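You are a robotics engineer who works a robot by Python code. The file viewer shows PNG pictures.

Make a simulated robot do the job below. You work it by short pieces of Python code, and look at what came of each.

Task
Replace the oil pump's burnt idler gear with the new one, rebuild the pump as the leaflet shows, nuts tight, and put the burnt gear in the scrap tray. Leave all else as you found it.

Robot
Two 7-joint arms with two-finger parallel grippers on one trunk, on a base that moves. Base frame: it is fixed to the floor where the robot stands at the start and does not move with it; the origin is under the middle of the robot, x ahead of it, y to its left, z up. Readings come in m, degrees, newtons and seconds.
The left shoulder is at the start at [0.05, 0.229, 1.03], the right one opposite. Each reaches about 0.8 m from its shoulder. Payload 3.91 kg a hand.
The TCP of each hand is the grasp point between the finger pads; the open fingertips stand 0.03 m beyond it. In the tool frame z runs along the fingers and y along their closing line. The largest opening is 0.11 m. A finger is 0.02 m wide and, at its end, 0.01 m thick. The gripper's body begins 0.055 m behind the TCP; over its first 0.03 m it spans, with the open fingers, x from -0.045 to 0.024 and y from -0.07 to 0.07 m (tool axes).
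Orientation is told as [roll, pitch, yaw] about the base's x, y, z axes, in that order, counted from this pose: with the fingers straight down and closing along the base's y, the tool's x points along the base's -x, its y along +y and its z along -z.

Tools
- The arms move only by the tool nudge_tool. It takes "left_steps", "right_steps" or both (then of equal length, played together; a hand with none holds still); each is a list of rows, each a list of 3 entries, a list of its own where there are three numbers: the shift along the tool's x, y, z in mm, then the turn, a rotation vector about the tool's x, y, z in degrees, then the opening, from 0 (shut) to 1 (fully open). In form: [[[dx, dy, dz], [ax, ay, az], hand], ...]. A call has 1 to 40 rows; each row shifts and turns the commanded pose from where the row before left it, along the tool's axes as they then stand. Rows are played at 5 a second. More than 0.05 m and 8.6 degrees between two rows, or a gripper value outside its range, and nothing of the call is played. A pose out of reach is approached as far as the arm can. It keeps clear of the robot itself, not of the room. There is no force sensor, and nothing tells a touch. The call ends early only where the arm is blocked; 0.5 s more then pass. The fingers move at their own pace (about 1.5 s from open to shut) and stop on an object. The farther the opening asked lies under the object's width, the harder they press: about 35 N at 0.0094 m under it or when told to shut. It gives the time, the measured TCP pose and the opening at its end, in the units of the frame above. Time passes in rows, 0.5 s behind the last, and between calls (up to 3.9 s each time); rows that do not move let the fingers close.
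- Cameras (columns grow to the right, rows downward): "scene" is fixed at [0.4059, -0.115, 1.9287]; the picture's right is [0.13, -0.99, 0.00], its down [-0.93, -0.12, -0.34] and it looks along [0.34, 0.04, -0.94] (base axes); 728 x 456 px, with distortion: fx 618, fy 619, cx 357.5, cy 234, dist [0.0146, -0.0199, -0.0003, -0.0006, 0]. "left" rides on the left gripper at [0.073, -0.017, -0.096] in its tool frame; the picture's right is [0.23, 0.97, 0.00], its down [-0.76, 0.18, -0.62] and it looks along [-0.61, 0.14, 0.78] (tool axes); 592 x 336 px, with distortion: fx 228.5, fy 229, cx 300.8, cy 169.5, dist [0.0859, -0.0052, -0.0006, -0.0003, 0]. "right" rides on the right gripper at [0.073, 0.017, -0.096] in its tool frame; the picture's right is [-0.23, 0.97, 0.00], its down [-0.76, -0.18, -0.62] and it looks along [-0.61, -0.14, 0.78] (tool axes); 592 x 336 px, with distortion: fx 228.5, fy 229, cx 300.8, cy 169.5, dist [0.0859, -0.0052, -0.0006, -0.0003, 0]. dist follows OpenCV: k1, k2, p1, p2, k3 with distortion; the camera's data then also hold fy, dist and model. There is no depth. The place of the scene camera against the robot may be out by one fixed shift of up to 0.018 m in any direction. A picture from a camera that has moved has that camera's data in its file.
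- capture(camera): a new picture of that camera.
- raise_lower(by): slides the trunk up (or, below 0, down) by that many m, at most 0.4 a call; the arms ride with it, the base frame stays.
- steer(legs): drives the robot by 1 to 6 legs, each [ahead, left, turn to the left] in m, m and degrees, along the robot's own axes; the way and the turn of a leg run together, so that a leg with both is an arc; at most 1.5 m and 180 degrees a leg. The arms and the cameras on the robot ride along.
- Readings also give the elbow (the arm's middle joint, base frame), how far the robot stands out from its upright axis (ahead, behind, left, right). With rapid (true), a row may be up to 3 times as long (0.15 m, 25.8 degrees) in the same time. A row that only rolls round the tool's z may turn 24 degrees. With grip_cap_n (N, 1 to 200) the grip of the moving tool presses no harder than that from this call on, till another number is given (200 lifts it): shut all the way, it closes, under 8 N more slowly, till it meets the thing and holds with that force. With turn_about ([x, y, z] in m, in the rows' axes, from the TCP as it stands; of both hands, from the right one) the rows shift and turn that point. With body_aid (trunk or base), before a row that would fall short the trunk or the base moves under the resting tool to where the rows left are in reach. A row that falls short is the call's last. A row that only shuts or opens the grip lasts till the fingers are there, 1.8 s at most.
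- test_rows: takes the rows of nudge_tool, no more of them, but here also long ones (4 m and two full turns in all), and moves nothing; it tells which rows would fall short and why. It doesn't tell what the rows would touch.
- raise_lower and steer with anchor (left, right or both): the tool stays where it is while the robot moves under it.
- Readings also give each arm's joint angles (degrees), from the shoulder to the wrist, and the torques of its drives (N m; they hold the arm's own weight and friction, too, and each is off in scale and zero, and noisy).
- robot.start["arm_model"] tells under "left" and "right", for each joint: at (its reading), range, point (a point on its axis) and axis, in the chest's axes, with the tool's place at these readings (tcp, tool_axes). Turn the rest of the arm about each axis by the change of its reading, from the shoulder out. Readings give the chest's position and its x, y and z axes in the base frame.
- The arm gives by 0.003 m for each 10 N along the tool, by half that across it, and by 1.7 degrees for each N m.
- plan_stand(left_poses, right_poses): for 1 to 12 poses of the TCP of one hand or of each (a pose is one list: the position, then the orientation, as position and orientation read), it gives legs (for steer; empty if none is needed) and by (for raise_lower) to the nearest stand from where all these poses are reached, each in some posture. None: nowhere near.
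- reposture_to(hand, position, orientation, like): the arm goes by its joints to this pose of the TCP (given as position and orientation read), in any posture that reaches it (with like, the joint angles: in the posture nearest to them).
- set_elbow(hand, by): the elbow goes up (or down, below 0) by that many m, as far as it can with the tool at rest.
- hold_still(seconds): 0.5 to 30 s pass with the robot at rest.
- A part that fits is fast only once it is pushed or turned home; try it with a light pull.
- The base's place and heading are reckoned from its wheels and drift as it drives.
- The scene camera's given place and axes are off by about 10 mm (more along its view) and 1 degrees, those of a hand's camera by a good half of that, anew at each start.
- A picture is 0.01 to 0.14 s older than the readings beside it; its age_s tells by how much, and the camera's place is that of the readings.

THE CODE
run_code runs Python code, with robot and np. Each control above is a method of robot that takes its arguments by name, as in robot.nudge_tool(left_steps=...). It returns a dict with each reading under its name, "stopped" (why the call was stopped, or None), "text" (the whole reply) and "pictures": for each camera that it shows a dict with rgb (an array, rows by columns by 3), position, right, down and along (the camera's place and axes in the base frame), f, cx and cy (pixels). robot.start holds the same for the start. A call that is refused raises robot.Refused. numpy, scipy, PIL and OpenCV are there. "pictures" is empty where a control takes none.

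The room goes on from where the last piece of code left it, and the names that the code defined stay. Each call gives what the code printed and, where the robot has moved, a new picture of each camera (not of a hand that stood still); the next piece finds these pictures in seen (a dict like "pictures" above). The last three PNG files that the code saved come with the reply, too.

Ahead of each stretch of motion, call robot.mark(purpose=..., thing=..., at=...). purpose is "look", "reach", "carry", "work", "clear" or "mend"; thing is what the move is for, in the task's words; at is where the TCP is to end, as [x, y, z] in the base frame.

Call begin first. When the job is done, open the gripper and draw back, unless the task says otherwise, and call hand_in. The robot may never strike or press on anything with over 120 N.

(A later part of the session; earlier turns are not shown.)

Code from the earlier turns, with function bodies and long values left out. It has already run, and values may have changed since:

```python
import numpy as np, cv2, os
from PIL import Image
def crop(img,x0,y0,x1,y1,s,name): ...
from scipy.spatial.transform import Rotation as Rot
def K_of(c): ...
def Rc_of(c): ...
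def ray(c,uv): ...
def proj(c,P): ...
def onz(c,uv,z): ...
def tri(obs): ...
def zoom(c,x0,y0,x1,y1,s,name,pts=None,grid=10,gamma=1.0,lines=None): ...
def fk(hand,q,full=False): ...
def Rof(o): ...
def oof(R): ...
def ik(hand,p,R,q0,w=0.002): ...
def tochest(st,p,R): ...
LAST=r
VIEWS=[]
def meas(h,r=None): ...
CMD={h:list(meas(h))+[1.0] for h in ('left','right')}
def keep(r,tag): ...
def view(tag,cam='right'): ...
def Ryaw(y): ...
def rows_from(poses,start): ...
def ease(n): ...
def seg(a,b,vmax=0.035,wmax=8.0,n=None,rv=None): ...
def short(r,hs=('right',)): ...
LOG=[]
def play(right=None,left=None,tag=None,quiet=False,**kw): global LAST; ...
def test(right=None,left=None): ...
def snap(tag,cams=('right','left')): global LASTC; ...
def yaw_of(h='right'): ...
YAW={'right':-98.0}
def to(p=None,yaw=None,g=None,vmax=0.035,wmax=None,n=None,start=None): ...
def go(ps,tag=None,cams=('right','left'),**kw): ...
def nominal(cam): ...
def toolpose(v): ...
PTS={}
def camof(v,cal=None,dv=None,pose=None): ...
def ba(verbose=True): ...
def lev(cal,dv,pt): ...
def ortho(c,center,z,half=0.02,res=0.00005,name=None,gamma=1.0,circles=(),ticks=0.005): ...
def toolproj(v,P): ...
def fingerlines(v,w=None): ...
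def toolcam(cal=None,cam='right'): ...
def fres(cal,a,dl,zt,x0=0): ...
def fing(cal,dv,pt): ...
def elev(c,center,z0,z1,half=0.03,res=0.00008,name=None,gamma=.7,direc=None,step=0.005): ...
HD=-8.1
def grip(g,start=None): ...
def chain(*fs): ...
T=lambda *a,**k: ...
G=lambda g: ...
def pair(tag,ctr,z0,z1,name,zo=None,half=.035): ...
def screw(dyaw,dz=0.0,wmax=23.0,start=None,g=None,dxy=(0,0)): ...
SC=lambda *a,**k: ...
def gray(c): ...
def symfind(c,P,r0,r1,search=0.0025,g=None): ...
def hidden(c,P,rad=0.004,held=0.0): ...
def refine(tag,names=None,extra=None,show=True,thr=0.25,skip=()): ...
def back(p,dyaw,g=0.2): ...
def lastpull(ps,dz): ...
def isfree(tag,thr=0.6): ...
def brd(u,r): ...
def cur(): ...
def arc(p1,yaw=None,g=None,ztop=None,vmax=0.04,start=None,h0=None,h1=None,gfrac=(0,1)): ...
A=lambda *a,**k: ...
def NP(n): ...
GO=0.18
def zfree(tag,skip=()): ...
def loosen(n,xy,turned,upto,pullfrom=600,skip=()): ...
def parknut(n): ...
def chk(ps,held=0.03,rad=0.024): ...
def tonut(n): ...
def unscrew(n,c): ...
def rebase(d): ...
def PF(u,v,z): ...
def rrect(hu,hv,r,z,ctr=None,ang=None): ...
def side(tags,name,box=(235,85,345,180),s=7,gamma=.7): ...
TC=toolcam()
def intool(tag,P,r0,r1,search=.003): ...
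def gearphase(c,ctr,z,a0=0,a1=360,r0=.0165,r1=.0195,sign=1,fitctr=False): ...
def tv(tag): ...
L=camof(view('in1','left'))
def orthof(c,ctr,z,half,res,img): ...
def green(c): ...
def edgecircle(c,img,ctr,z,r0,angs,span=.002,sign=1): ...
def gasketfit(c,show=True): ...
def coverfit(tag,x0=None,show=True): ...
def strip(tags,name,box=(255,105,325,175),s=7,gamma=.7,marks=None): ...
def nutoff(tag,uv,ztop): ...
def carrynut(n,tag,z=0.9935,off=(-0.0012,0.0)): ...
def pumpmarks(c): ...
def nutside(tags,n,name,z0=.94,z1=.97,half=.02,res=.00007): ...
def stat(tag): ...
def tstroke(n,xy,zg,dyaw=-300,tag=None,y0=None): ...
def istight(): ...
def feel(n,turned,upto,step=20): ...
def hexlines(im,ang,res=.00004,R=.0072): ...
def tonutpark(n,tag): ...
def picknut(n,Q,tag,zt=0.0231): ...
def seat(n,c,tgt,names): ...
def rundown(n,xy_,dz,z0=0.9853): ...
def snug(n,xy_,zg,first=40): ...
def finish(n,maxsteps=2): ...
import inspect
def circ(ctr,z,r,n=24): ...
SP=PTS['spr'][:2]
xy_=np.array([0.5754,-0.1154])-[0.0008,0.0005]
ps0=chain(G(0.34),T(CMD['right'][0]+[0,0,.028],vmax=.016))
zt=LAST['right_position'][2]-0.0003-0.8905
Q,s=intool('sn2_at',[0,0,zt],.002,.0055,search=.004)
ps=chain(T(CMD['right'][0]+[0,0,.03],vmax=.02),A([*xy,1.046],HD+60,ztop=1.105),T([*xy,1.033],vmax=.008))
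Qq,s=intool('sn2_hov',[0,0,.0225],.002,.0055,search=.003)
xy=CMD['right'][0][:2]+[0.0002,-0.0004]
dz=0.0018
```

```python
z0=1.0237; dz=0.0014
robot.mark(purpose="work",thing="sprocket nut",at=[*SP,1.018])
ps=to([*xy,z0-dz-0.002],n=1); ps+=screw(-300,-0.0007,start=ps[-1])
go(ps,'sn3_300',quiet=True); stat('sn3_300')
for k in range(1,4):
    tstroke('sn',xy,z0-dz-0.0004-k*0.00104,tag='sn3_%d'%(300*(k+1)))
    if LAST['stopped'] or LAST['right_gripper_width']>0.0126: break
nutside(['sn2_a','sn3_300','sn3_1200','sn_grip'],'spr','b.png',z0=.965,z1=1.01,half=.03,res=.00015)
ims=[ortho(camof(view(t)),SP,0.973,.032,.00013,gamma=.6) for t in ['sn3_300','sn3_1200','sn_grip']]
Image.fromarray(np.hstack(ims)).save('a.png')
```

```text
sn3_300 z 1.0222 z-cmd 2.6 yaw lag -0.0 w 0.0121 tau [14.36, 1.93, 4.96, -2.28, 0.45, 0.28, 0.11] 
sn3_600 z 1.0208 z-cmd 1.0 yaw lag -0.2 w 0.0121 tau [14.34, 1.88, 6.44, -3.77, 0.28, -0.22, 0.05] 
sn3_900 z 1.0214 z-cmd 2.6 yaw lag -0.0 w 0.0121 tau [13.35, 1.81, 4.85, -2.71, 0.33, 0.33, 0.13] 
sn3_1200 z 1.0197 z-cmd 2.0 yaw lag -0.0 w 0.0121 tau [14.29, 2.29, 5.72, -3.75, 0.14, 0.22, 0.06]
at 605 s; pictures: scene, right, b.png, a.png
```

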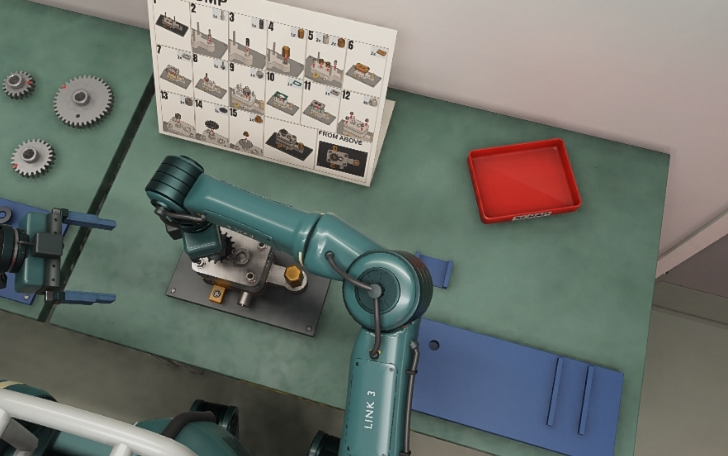

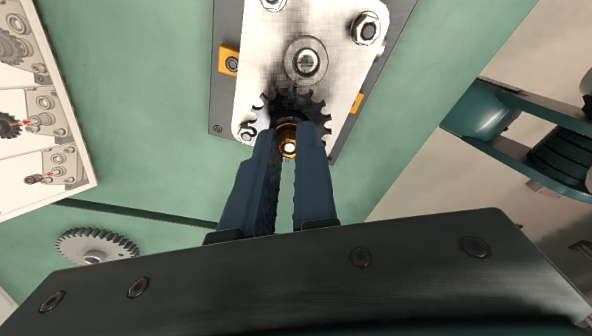

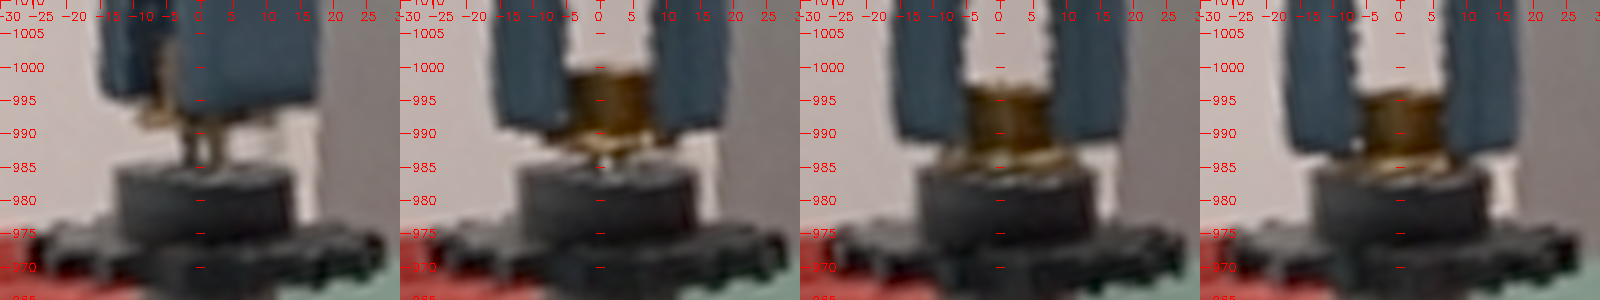

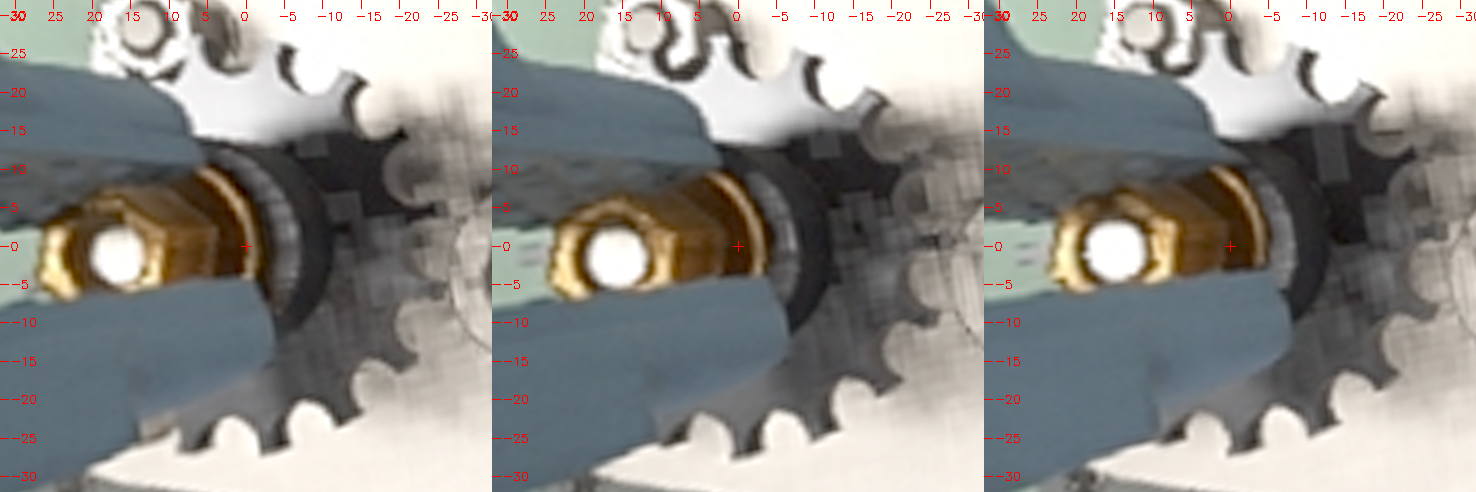

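```python
for r in LOG[-6:]:
    r=r[2]; print(r['right_position'],r['right_orientation'],r['right_joint angles'])
print(CMD['right'][0])
ims=[ortho(camof(view(t)),SP,0.973,.032,.00017,gamma=.6) for t in ['sn3_300','sn3_600','sn3_900','sn3_1200']]
Image.fromarray(np.hstack(ims)).save('a.png')
nutside(['sn2_a','sn3_300','sn3_600'],'spr','b.png',z0=.96,z1=1.005,half=.03,res=.00012)
nutside(['sn3_900','sn3_1200','sn_grip'],'spr','c.png',z0=.96,z1=1.005,half=.03,res=.00012)
```

```text
[0.6987, 0.1603, 1.0349] [-0.3, 0.0, 51.9] [98.3, -2.8, -86.1, 79.3, -82.8, 95.0, -156.4]
[0.6988, 0.1598, 1.026] [-0.2, 0.0, 51.9] [97.4, -2.5, -86.8, 79.9, -83.4, 94.2, -156.3]
[0.6976, 0.1608, 1.0222] [-0.2, 0.0, 111.9] [112.6, -4.0, -105.4, 80.3, -64.6, 78.1, 139.6]
[0.6995, 0.16, 1.0208] [-0.1, 0.2, 111.7] [112.0, -4.1, -104.7, 79.7, -65.1, 79.1, 139.6]
[0.6987, 0.159, 1.0214] [-0.3, -0.2, 111.9] [111.2, -3.4, -103.7, 80.4, -66.4, 79.3, 140.0]
[0.698, 0.1596, 1.0197] [-0.3, -0.1, 111.9] [111.1, -3.5, -103.6, 80.3, -66.4, 79.5, 140.1]
[0.6981 0.1592 1.0177]
at 605 s; pictures: a.png, b.png, c.png
```

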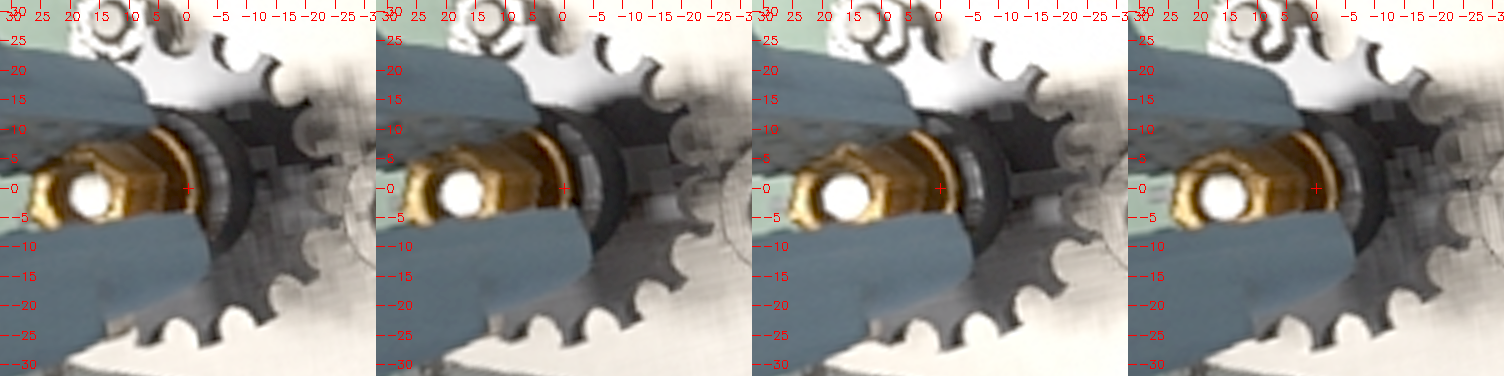

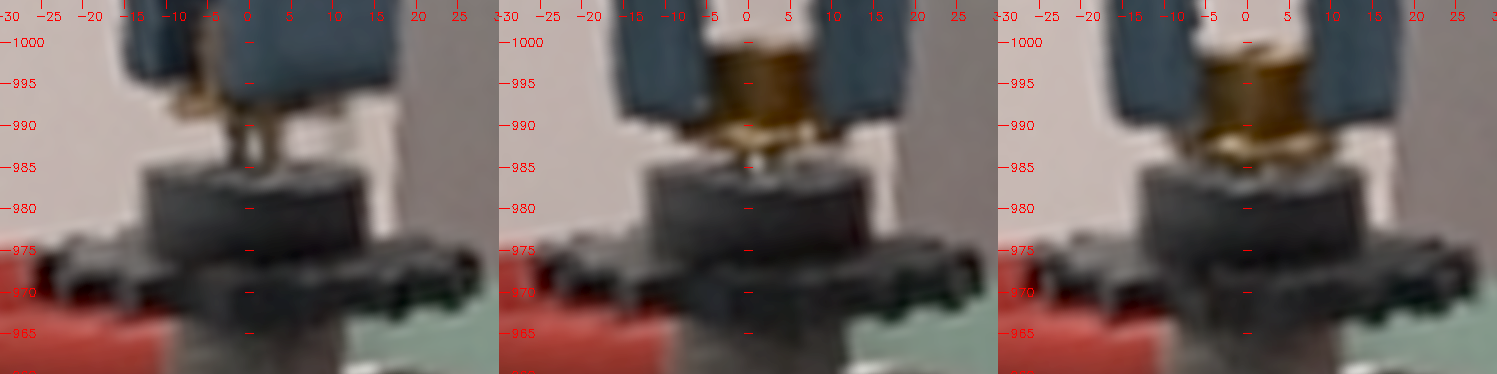

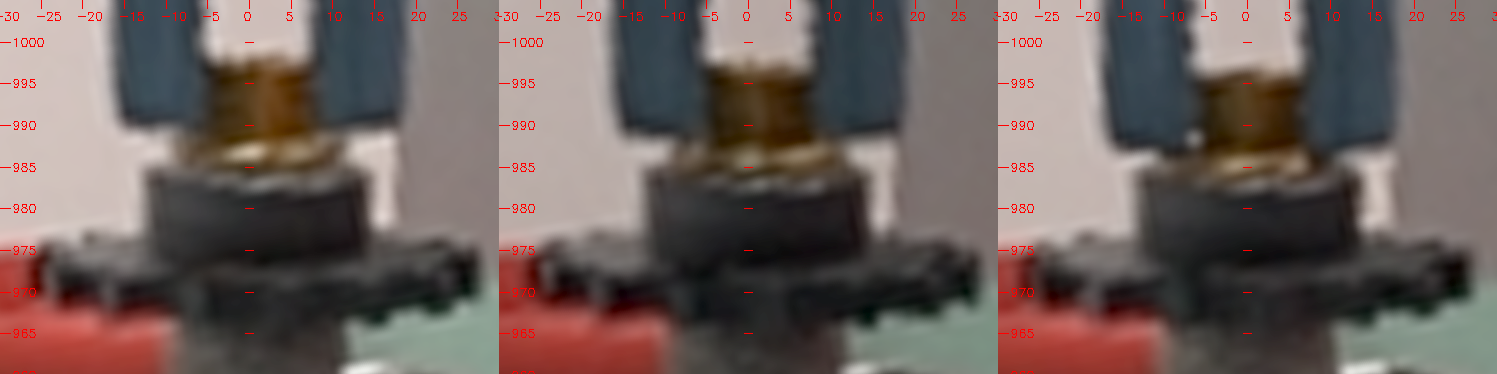

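```python
def polar(t,z=0.9735,r0=.012,r1=.029,a0=-190,a1=10,ctr=None,gain=None):
    cc=camof(view(t)); ctr=SP if ctr is None else ctr
    a=np.radians(np.arange(a0,a1,0.15)); r=np.arange(r1,r0,-0.0001)
    X=ctr[0]+r[:,None]*np.cos(a); Y=ctr[1]+r[:,None]*np.sin(a)
    uv=proj(cc,np.c_[X.ravel(),Y.ravel(),np.full(X.size,z)]).astype(np.float32)
    im=cv2.remap(np.asarray(cc['rgb']).astype(np.uint8),uv[:,0].reshape(X.shape),uv[:,1].reshape(X.shape),cv2.INTER_CUBIC)
    im=np.ascontiguousarray((255*np.clip(im/170.,0,1)**.6).astype(np.uint8))
    for d in range(a0,a1,20):
        q=int((d-a0)/0.15); cv2.line(im,(q,0),(q,8),(255,0,0),1); cv2.putText(im,str(d),(q+2,18),0,.4,(255,0,0),1)
    cv2.putText(im,t,(5,160),0,.5,(255,255,0),1)
    return im
Image.fromarray(np.vstack([polar(t) for t in ['sn3_300','sn3_600','sn3_900','sn3_1200','sn_grip','sn_g2']])).save('a.png')
Image.fromarray(np.vstack([polar(t,a0=-240,a1=-40) for t in ['sn_300','sn_600','sn_900','sn_1200','sn_1500','sn2_a']])).save('b.png')
```

```text
at 605 s; pictures: a.png, b.png
```

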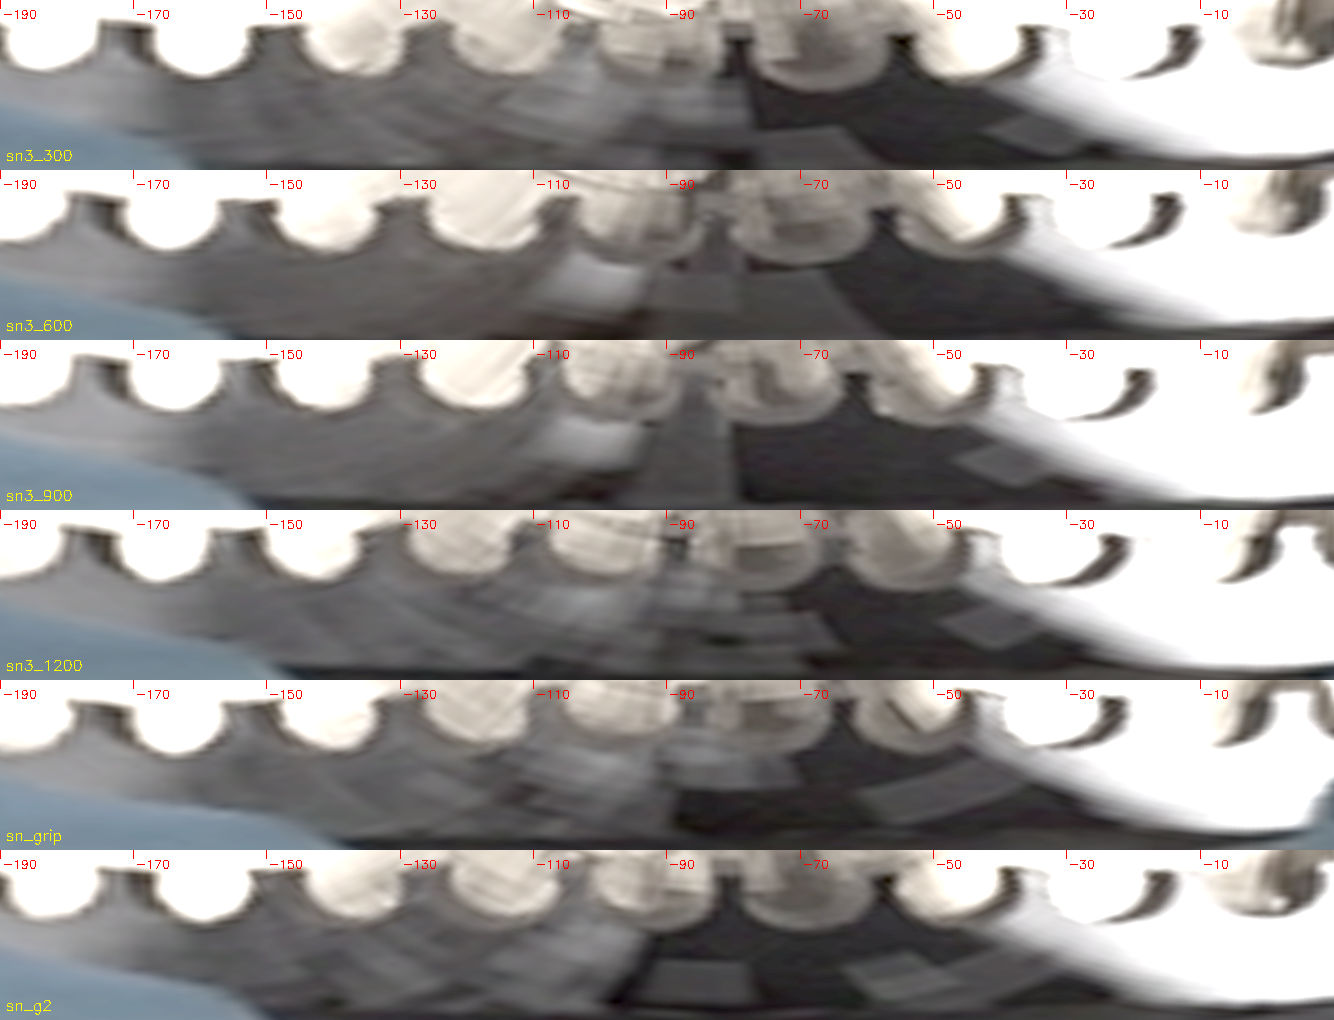

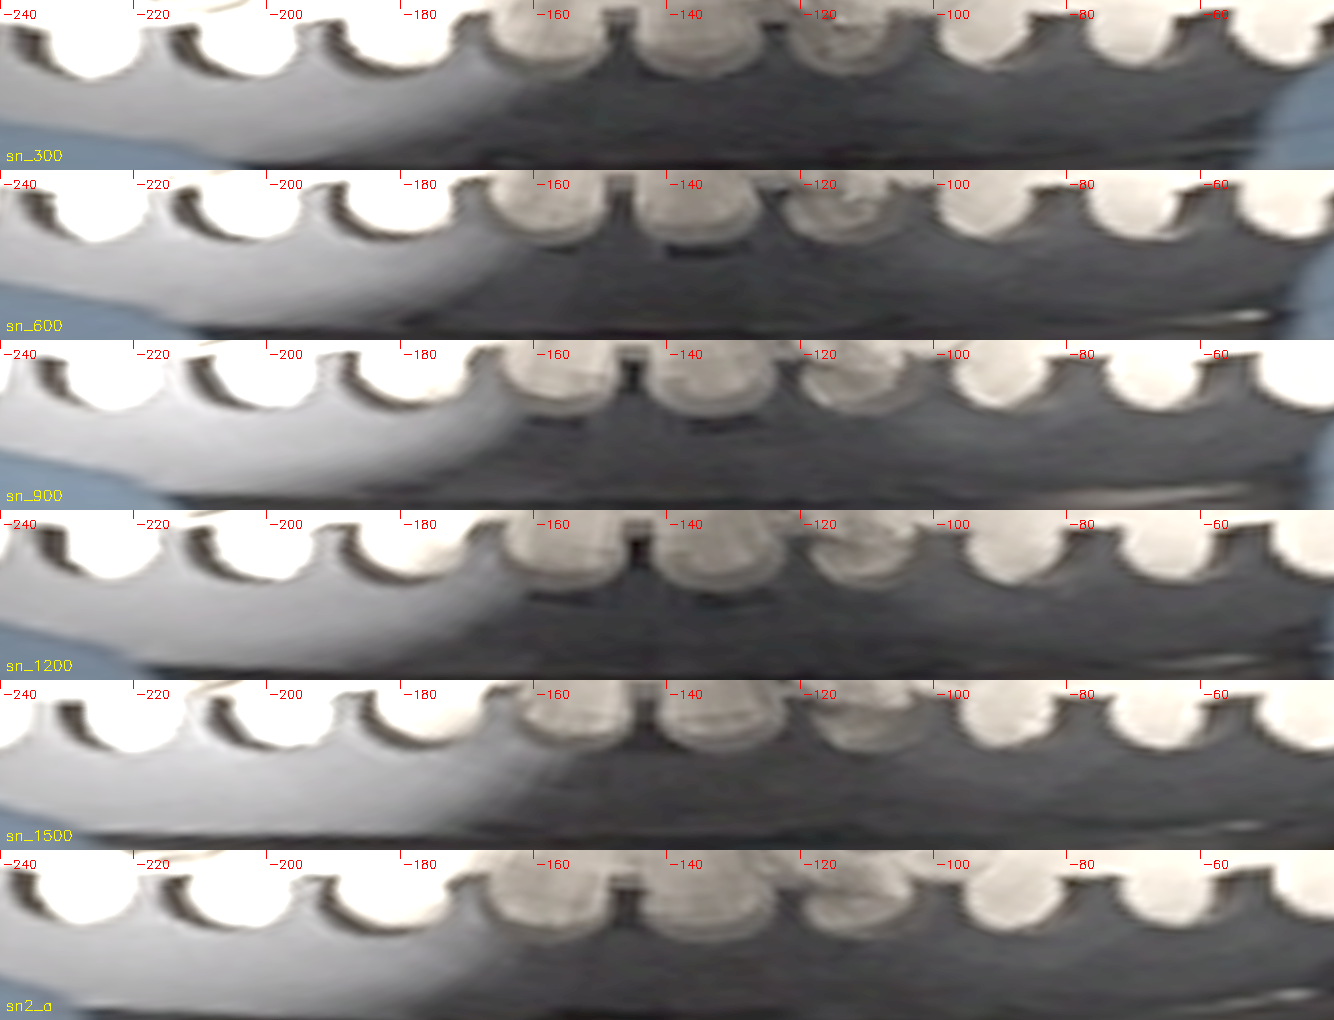

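```python
tstroke('sn',xy,z0-dz-0.0004-4*0.00104+0.0002,tag='sn3_1500')
if LAST['right_gripper_width']<0.0126:
    for i in range(2):
        a=cur(); go([(a[0],Ryaw(a[3]-13),0,a[3]-13)],'sn3_+%d'%i,quiet=True); stat('sn +13')
        if LAST['right_gripper_width']>=0.01265: break
tg_=['sn3_1200','sn3_1500']+[t for t in ['sn3_+0','sn3_+1'] if any(v['tag']==t for v in VIEWS)]
Image.fromarray(np.vstack([polar(t) for t in tg_])).save('a.png')
nutside(tg_[1:]+['sn_grip'],'spr','b.png',z0=.96,z1=1.005,half=.03,res=.00015)
strip(tg_[1:]+['sn_grip'],'c.png',box=(265,110,315,165),s=7)
```

```text
sn3_1500 z 1.0193 z-cmd 2.4 yaw lag -0.3 w 0.0121 tau [14.8, 2.92, 5.42, -3.3, 0.23, 0.03, 0.14] 
sn +13 z 1.0192 z-cmd 2.3 yaw lag -0.1 w 0.0121 tau [15.12, 2.21, 5.49, -3.8, 0.18, 0.01, 0.11] 
sn +13 z 1.0206 z-cmd 3.7 yaw lag 0.1 w 0.0121 tau [13.93, 2.85, 5.74, -3.62, 0.27, 0.06, 0.11]
at 614 s; pictures: scene, right, a.png, b.png, c.png
```

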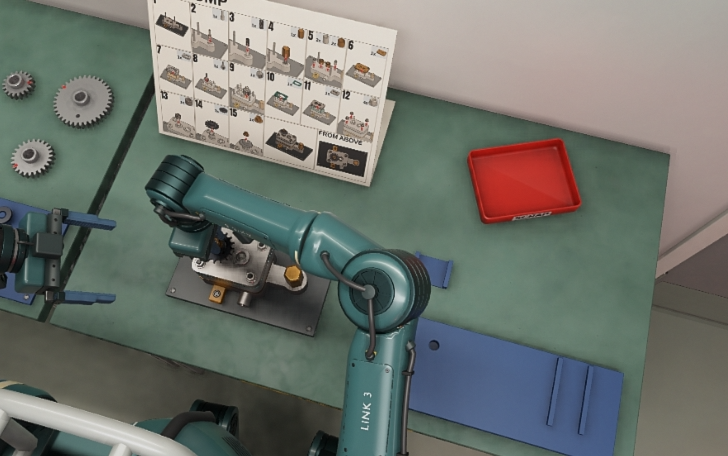

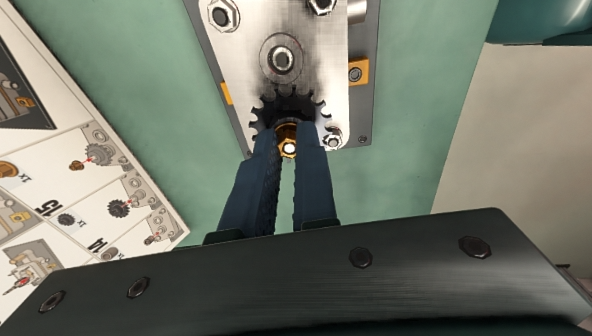

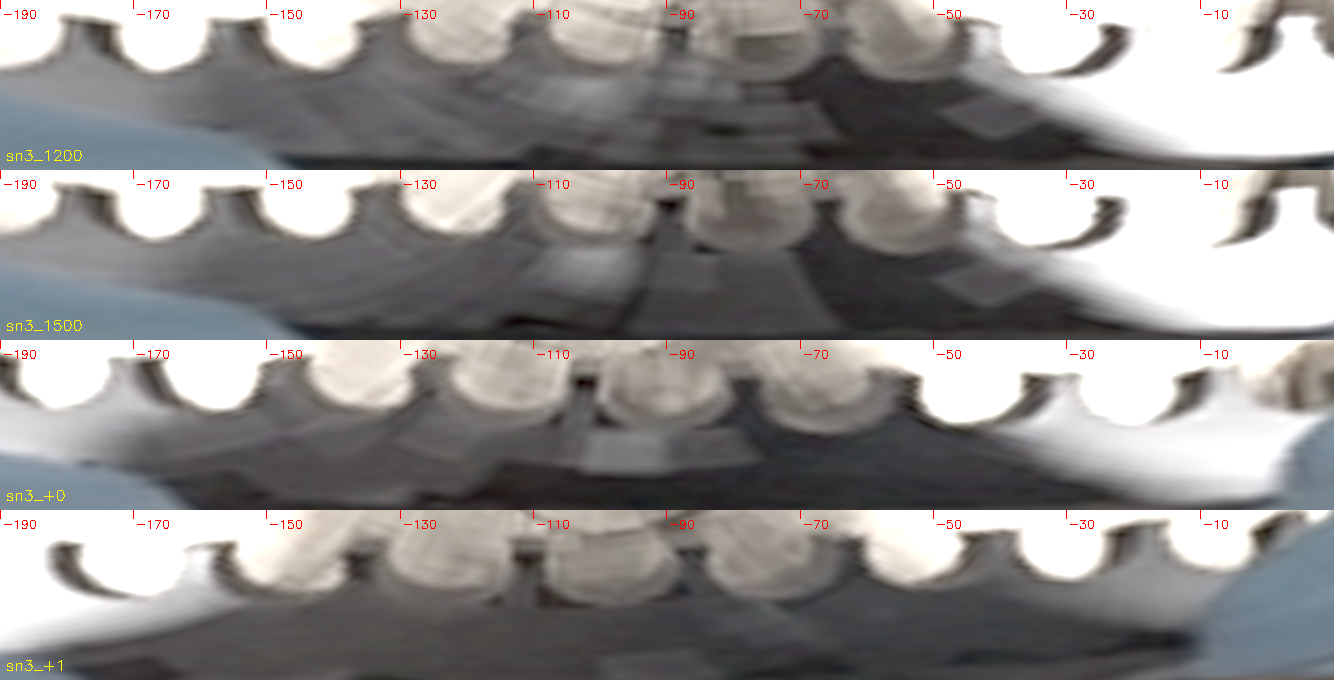

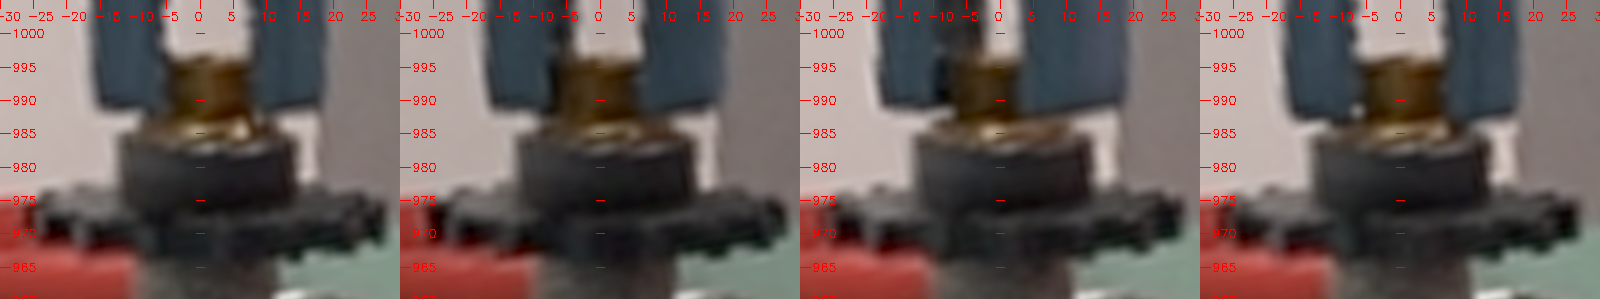

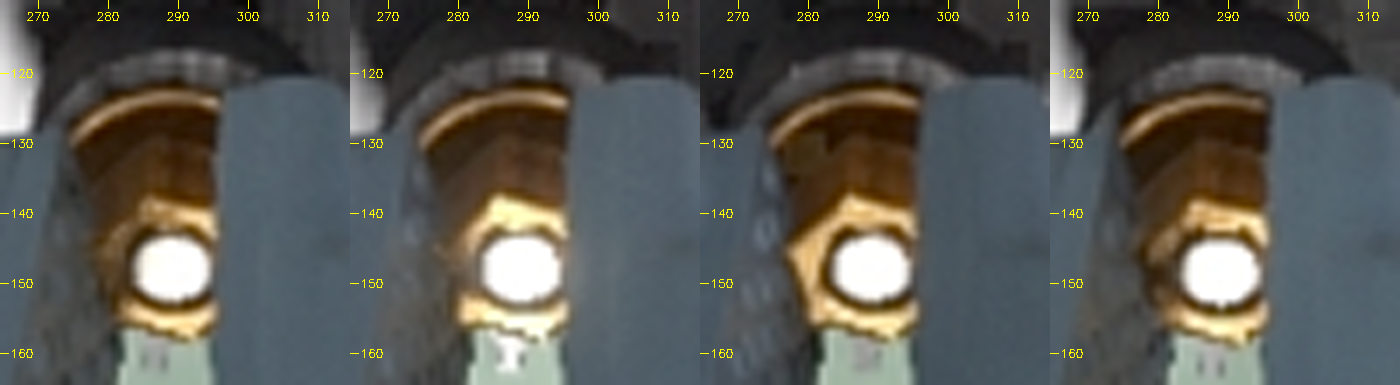

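```python
print(CMD['left'][0],CMD['left'][2]); print(CMD['left'][1].round(3))
print(LAST['left_position'],LAST['left_orientation'],LAST['left_joint angles'],LAST['left_gripper_width'])
print({k:(np.round(v,3) if k!='rgb' and not isinstance(v,(str,dict)) else '') for k,v in L.items()})
print({k:v for k,v in LAST.items() if k not in('pictures','text')})
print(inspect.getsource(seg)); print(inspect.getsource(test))
Image.fromarray(view('sn3_+1','left')['rgb']).resize((1184,672),Image.BICUBIC).save('a.png')
```

```text
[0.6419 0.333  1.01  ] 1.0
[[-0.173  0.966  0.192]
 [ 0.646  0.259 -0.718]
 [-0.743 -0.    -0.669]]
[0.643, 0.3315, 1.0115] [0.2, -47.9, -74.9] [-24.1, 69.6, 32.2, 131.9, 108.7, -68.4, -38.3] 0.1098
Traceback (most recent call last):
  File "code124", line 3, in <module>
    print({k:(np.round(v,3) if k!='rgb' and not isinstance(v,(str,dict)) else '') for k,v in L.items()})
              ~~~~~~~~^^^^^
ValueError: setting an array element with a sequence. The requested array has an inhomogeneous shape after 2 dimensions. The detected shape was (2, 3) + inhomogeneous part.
at 614 s; pictures: none, as the robot has not moved
```

```python
print(L['position'])
print({k:v for k,v in LAST.items() if k not in('pictures','text')})
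Image.fromarray(view('sn3_+1','left')['rgb']).resize((1184,672),Image.BICUBIC).save('a.png')
```

```text
[0.5934 0.4463 1.0158]
{'stopped': None, 'time_s': 614.2, 'left_position': [0.643, 0.3315, 1.0115], 'left_orientation': [0.2, -47.9, -74.9], 'left_gripper_width': 0.1098, 'left_joint angles': [-24.1, 69.6, 32.2, 131.9, 108.7, -68.4, -38.3], 'left_joint torques': [4.03, 7.9, 5.6, 1.47, 0.43, 0.66, -0.01], 'left_elbow': [0.3681, 0.6287, 1.0527], 'right_position': [0.7, 0.1605, 1.0206], 'right_orientation': [0.2, -0.2, 86.0], 'right_gripper_width': 0.0121, 'right_joint angles': [112.6, -4.1, -105.8, 79.8, -64.0, 78.0, 164.8], 'right_joint torques': [13.93, 2.85, 5.74, -3.62, 0.27, 0.06, 0.11], 'right_elbow': [0.5857, -0.1144, 1.2628], "right joints allow a turn about the tool's z of": [10.0, -340.0], 'trunk travel left (down, up)': [-0.37, 0.133], 'robot x, y, heading': [0.2763, 0.114, -7.1], 'stands out': [0.472, 0.295, 0.593, 0.295], 'chest position': [0.2763, 0.1139, 1.1503], 'chest axes': [[0.9922, -0.1243, -0.0001], [0.1243, 0.9922, 0.0], [0.0001, 0.0, 1.0]]}
at 614 s; pictures: a.png
```

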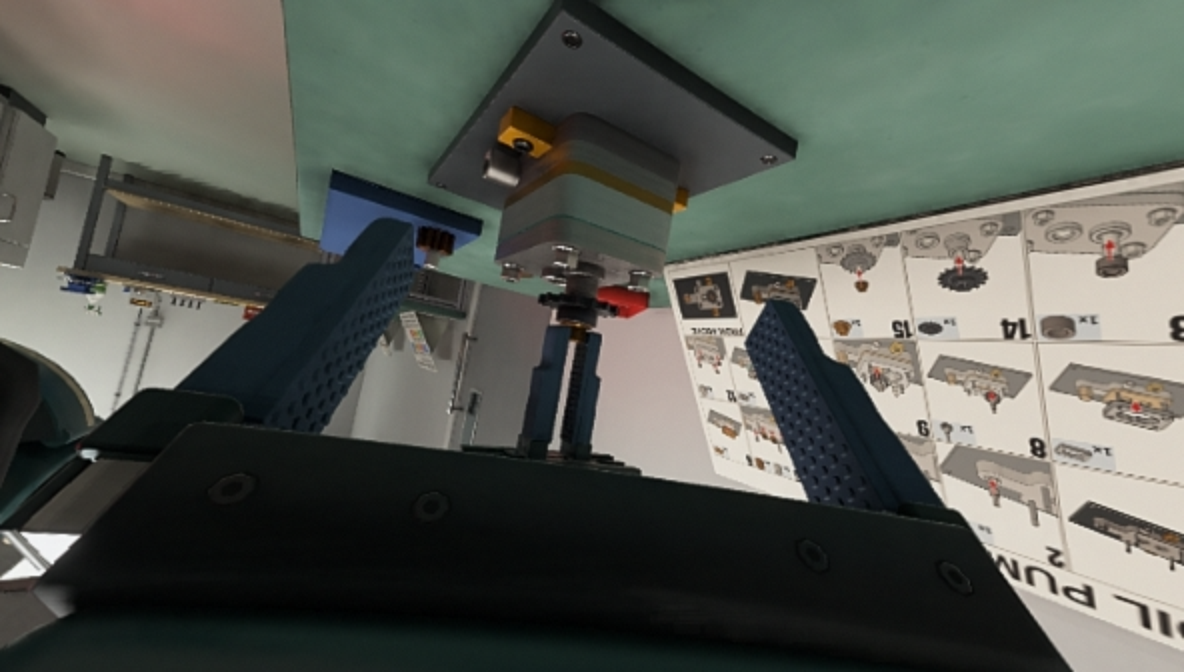

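```python
cl=camof(view('sn3_+1','left')); print(cl['TP'],L.get('TP'),LAST['left_position'])
th=np.radians(20); hdg=np.radians(-72)
hv=np.array([np.cos(hdg),np.sin(hdg),0]); tz=hv*np.cos(th)+[0,0,-np.sin(th)]; ty=np.array([-np.sin(hdg),np.cos(hdg),0]); tx=np.cross(ty,tz)
RL=np.c_[tx,ty,tz]; print(RL.round(3))
PL=np.r_[SP,0.9735]-0.015*tz
a0=tuple(CMD['left']); pre=PL-0.07*tz
# one flowing curve: start -> pre -> PL
n=12; e=ease(n); psL=[]
rv=Rot.from_matrix(a0[1].T@RL).as_rotvec()
for s in e:
    p=(1-s)**3*a0[0]+3*(1-s)**2*s*(PL-0.11*tz)+3*(1-s)*s**2*(PL-0.05*tz)+s**3*PL
    k=min(1,s/0.6); k=k*k*(3-2*k)
    psL.append((p,a0[1]@Rot.from_rotvec(rv*k).as_matrix(),1+(0.68-1)*k))
for p,R,g in psL: print(p.round(3),'tip low z %.3f'%(p+R@[.01,0,.031])[2],'along %.3f'%((p+R@[.01,0,.031]-np.r_[SP,0])@hv),round(g,2))
test(left=psL)
print(YAW)
```

```text
[0.6427 0.3318 1.0113] [0.6416 0.3329 1.0109] [0.643, 0.3315, 1.0115]
[[-0.106  0.951  0.29 ]
 [ 0.325  0.309 -0.894]
 [-0.94   0.    -0.342]]
[0.644 0.327 1.011] tip low z 0.982 along -0.160 1.0
[0.648 0.314 1.011] tip low z 0.983 along -0.146 0.98
[0.654 0.297 1.011] tip low z 0.984 along -0.125 0.92
[0.659 0.28  1.009] tip low z 0.985 along -0.105 0.84
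[0.665 0.263 1.007] tip low z 0.984 along -0.085 0.76
[0.67  0.247 1.003] tip low z 0.982 along -0.066 0.7
[0.675 0.231 0.999] tip low z 0.979 along -0.049 0.68
[0.68  0.216 0.994] tip low z 0.974 along -0.033 0.68
[0.685 0.201 0.989] tip low z 0.969 along -0.018 0.68
[0.69  0.187 0.984] tip low z 0.964 along -0.003 0.68
[0.693 0.177 0.98 ] tip low z 0.960 along 0.007 0.68
[0.694 0.173 0.979] tip low z 0.959 along 0.012 0.68
every row is in reach
{'right': np.float64(-274.1)}
at 614 s; pictures: scene
```

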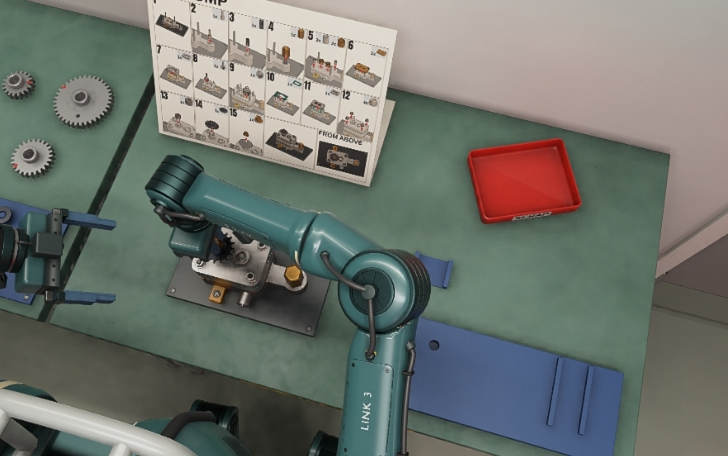

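```python
psR=chain(G(GO),back([*xy,1.0172],180,GO))
print(len(psR),len(psL))
n=max(len(psR),len(psL)); psR2=psR+[psR[-1]]*(n-len(psR)); psL2=psL+[psL[-1]]*(n-len(psL))
r=robot.test_rows(right_steps=rows_from([x[:3] for x in psR2],CMD['right']),left_steps=rows_from(psL2,CMD['left'])); print(r['text'])
if 'every row is in reach' in r['text'] and 'short' not in r['text']:
    robot.mark(purpose="reach",thing="sprocket",at=list(PL))
    play(right=[x[:3] for x in psR2],left=psL2); YAW['right']=psR2[-1][3]
    snap('hold_at')
    cl=camof(view('hold_at','left')); print(cl['TP'],PL)
    Image.fromarray(view('hold_at','left')['rgb']).resize((1184,672),Image.BICUBIC).save('a.png')
    Image.fromarray(view('hold_at','right')['rgb']).resize((1184,672),Image.BICUBIC).save('b.png')
```

```text
11 12
every row is in reach
right t 616.9 pos [0.6982 0.1602 1.0195] ori [0.1, 0.0, -93.8] w 0.0204 | meas-cmd mm [0.1 1.  2.3] deg [-0.  -0.1  0.3] 
   q [100.9, -2.4, -91.9, 80.1, -79.1, 89.7, -11.0] tau [14.9, 1.85, 6.17, -1.52, 0.12, -0.05, 0.1] stopped None
left t 616.9 pos [0.6955 0.1726 0.9767] ori [0.7, -70.0, -72.6] w 0.0748 | meas-cmd mm [ 1.4 -0.5 -1.9] deg [ 0.1 -0.2  0.1] 
   q [16.6, 54.4, -27.4, 127.6, 85.2, -38.9, -27.8] tau [7.11, 5.35, 5.25, 3.52, 0.22, 0.88, 0.04] stopped None
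[0.695  0.1718 0.977 ] [0.6941 0.1731 0.9786]
at 617 s; pictures: scene, right, left, a.png, b.png
```

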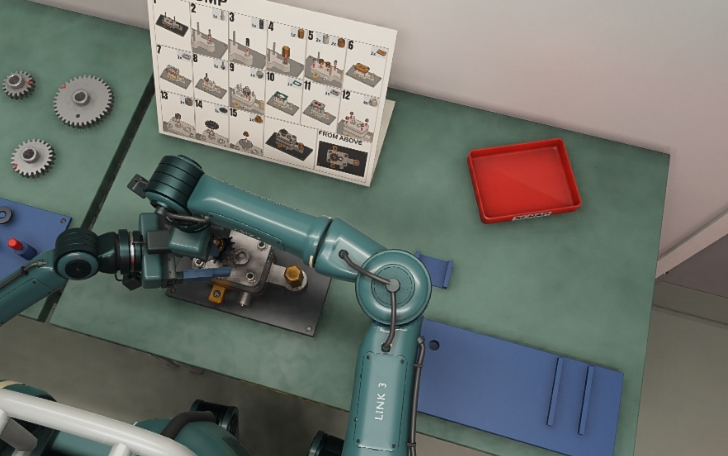

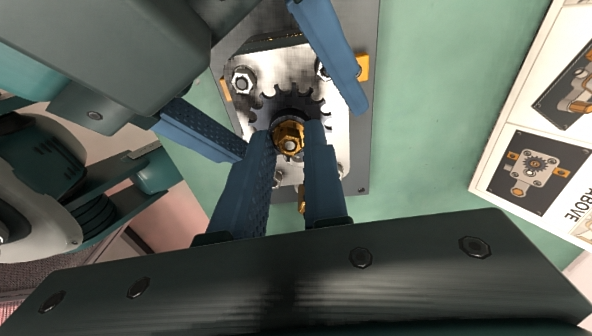

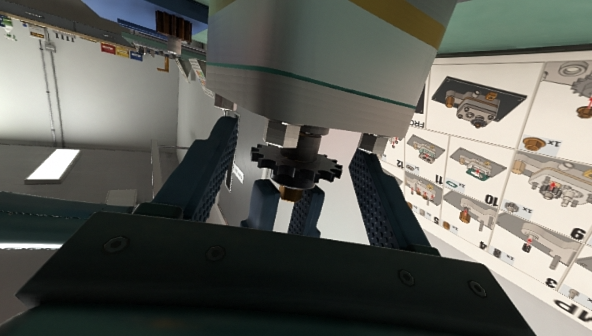

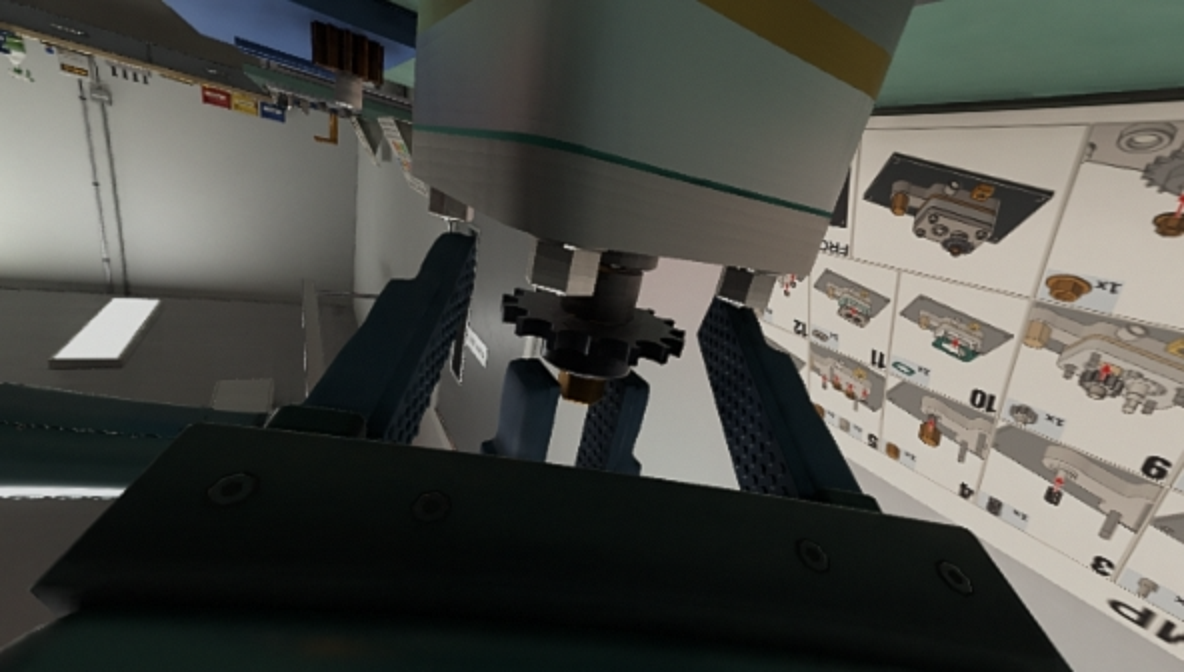

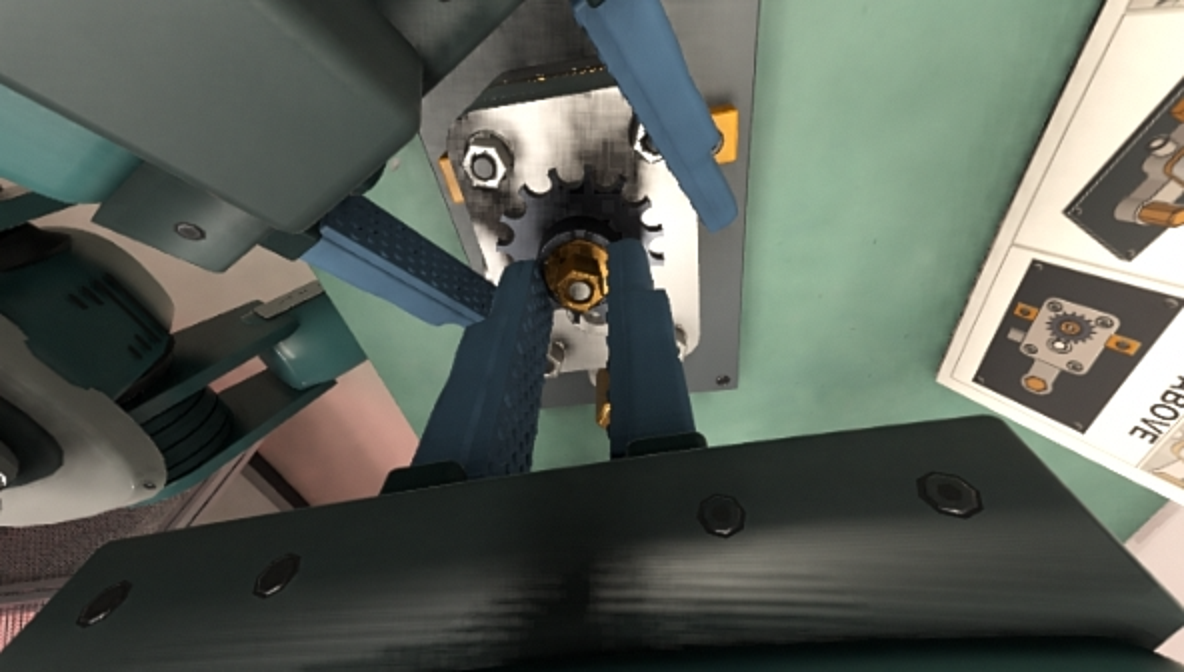

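```python
robot.mark(purpose="work",thing="sprocket nut",at=[*SP,1.018])
p=CMD['left'][0]+[0,0,0.0012]-0.0004*ty
play(left=[(p,RL,0.6),(p,RL,0.0)][1:] if False else [(p,RL,0.68),(p,RL,0.0)]); snap('hold_g')
print(LAST['left_gripper_width'])
ps=chain(G(0)); ps+=screw(-40,0,wmax=12,start=ps[-1]); go(ps,'hold_40',quiet=True); stat('sn +40'); t=40
tg_=['hold_at','hold_g','hold_40']
while LAST['right_gripper_width']<0.01255 and t<170 and not LAST['stopped']:
    a=cur(); t+=14; go([(a[0],Ryaw(a[3]-14),0,a[3]-14)],'hold_%d'%t,quiet=True); stat('sn +%d'%t); tg_.append('hold_%d'%t)
print(LAST['left_gripper_width'],LAST['left_position'],LAST['left_joint torques'])
ims=[]
for t_ in [tg_[1],tg_[2],tg_[-1]]:
    zoom(view(t_,'left'),235,115,365,215,4,'a.png',gamma=.6); ims.append(np.array(Image.open('a.png')))
Image.fromarray(np.hstack(ims)).save('a.png')
strip([tg_[2],tg_[-2],tg_[-1]],'b.png',box=(265,110,315,165),s=8)
```

```text
left t 618.1 pos [0.695  0.1731 0.977 ] ori [0.6, -69.9, -72.5] w 0.0539 | meas-cmd mm [ 1.2  0.2 -2.8] deg [ 0.2 -0.2  0.1] 
   q [16.7, 54.5, -27.4, 127.8, 85.0, -39.0, -27.4] tau [7.21, 4.93, 5.1, 3.55, 0.25, 0.89, -0.01] stopped None
0.0539
sn +40 z 1.0194 z-cmd 2.2 yaw lag 0.1 w 0.0118 tau [15.42, 2.28, 5.24, -1.93, 0.2, 0.46, 0.19] 
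sn +54 z 1.0194 z-cmd 2.2 yaw lag 0.5 w 0.0118 tau [14.39, 2.93, 4.64, -1.57, 0.08, 0.29, 0.22] 
sn +68 z 1.0194 z-cmd 2.2 yaw lag 0.3 w 0.0118 tau [14.3, 1.34, 5.26, -2.27, 0.19, 0.07, 0.23] 
sn +82 z 1.0193 z-cmd 2.1 yaw lag 0.3 w 0.0119 tau [14.24, 1.23, 4.62, -2.23, 0.16, 0.1, 0.23] 
sn +96 z 1.0193 z-cmd 2.1 yaw lag 0.3 w 0.0119 tau [15.07, 2.68, 4.96, -3.3, 0.03, 0.49, 0.27] 
sn +110 z 1.0192 z-cmd 2.0 yaw lag 0.3 w 0.0131 tau [15.17, 2.51, 5.53, -2.93, 0.15, 0.14, 0.25] 
0.0539 [0.695, 0.1731, 0.9769] [7.07, 5.28, 5.59, 4.1, 0.32, 1.18, 0.17]
at 623 s; pictures: scene, right, left, a.png, b.png
```

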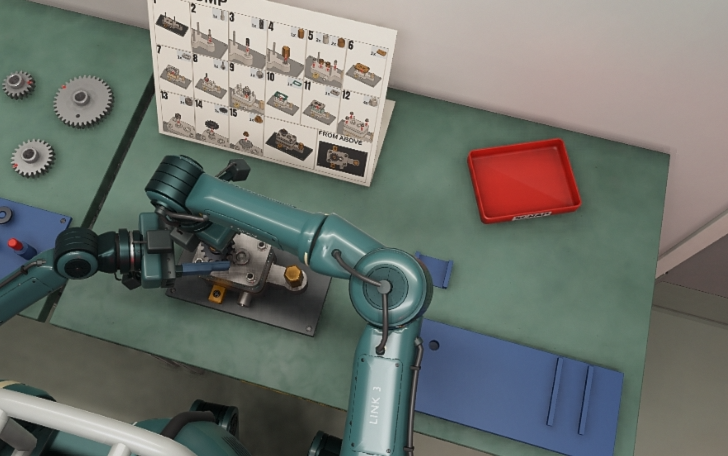

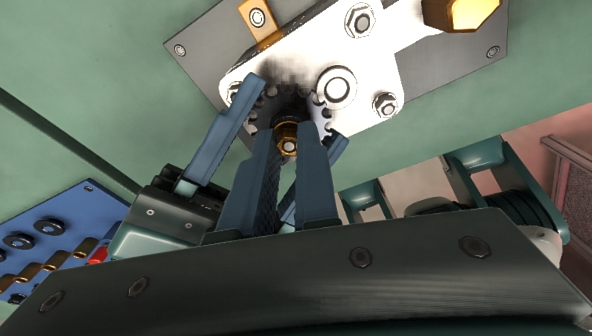

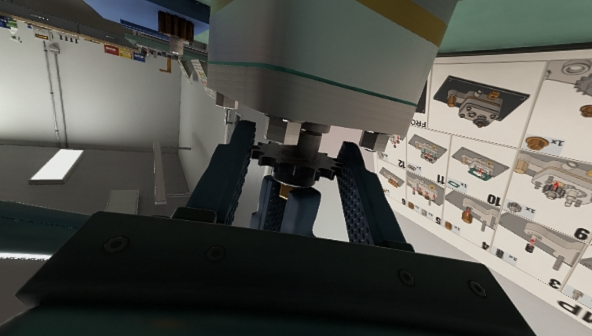

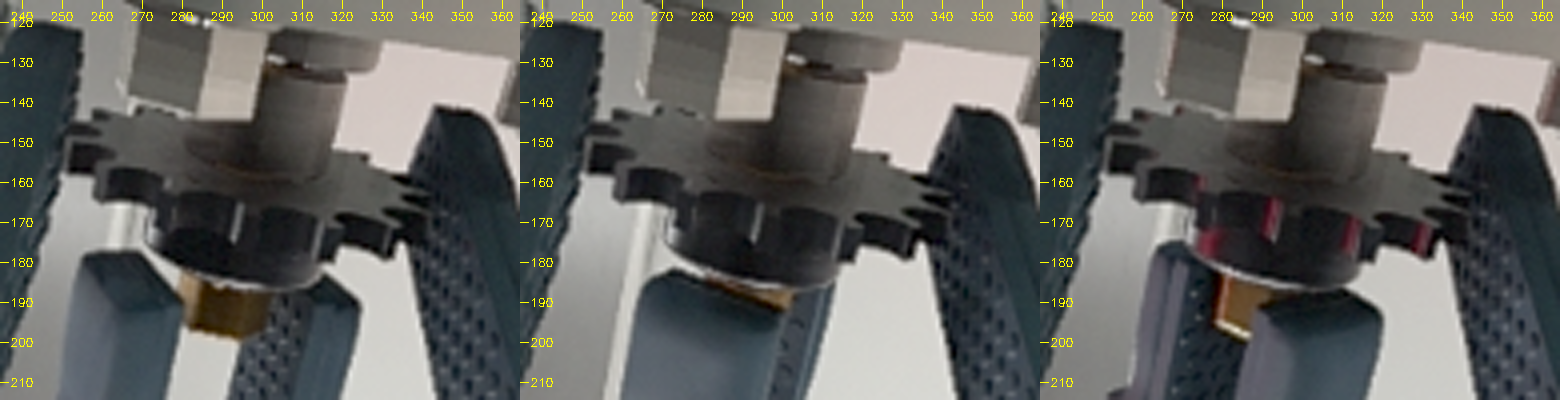

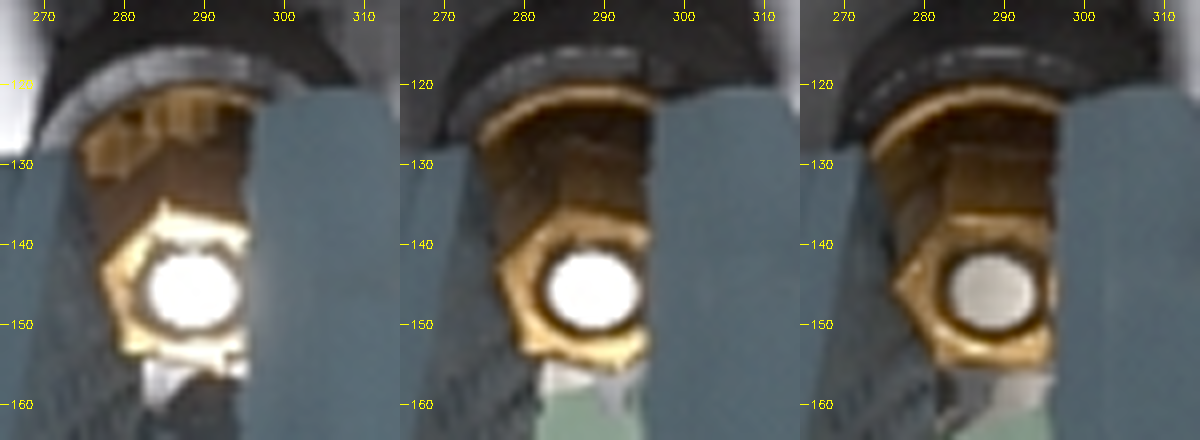

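```python
cc=camof(view('spc2_at')); H=PTS['hole'][:2]
ims=[ortho(cc,H,z,.026,.00011,gamma=.7,circles=cs) for z,cs in [(0.9005,(.008,.021)),(0.9035,(.008,.021)),(0.923,(.008,))]]
Image.fromarray(np.hstack(ims)).save('a.png')
th=np.radians(22); hd=np.radians(-19)
hv=np.array([np.cos(hd),np.sin(hd),0]); tzR=hv*np.sin(th)+[0,0,-np.cos(th)]; txR=hv*np.cos(th)+[0,0,np.sin(th)]; tyR=np.cross(tzR,txR)
RG=np.c_[txR,tyR,tzR]; print(oof(RG), np.degrees(Rot.from_matrix(CMD['right'][1].T@RG).as_rotvec()))
PG=np.r_[H,0.9155]-0.025*tzR
TRAY=np.array([0.915,-0.338]); PT=np.r_[TRAY,0.9155]-0.025*tzR
a=tuple(CMD['right'])
test(right=[(a[0]+[0,0,.04],a[1],.2),(PG+[0,0,.1],RG,.3),(PG,RG,.3),(PG+[0,0,.08],RG,.3),(PT+[0,0,.08],RG,.3),(PT,RG,.3)])
```

```text
[  0.  22. 161.] [ 0.9791 21.9854 -5.0372]
every row is in reach
at 623 s; pictures: scene, a.png
```

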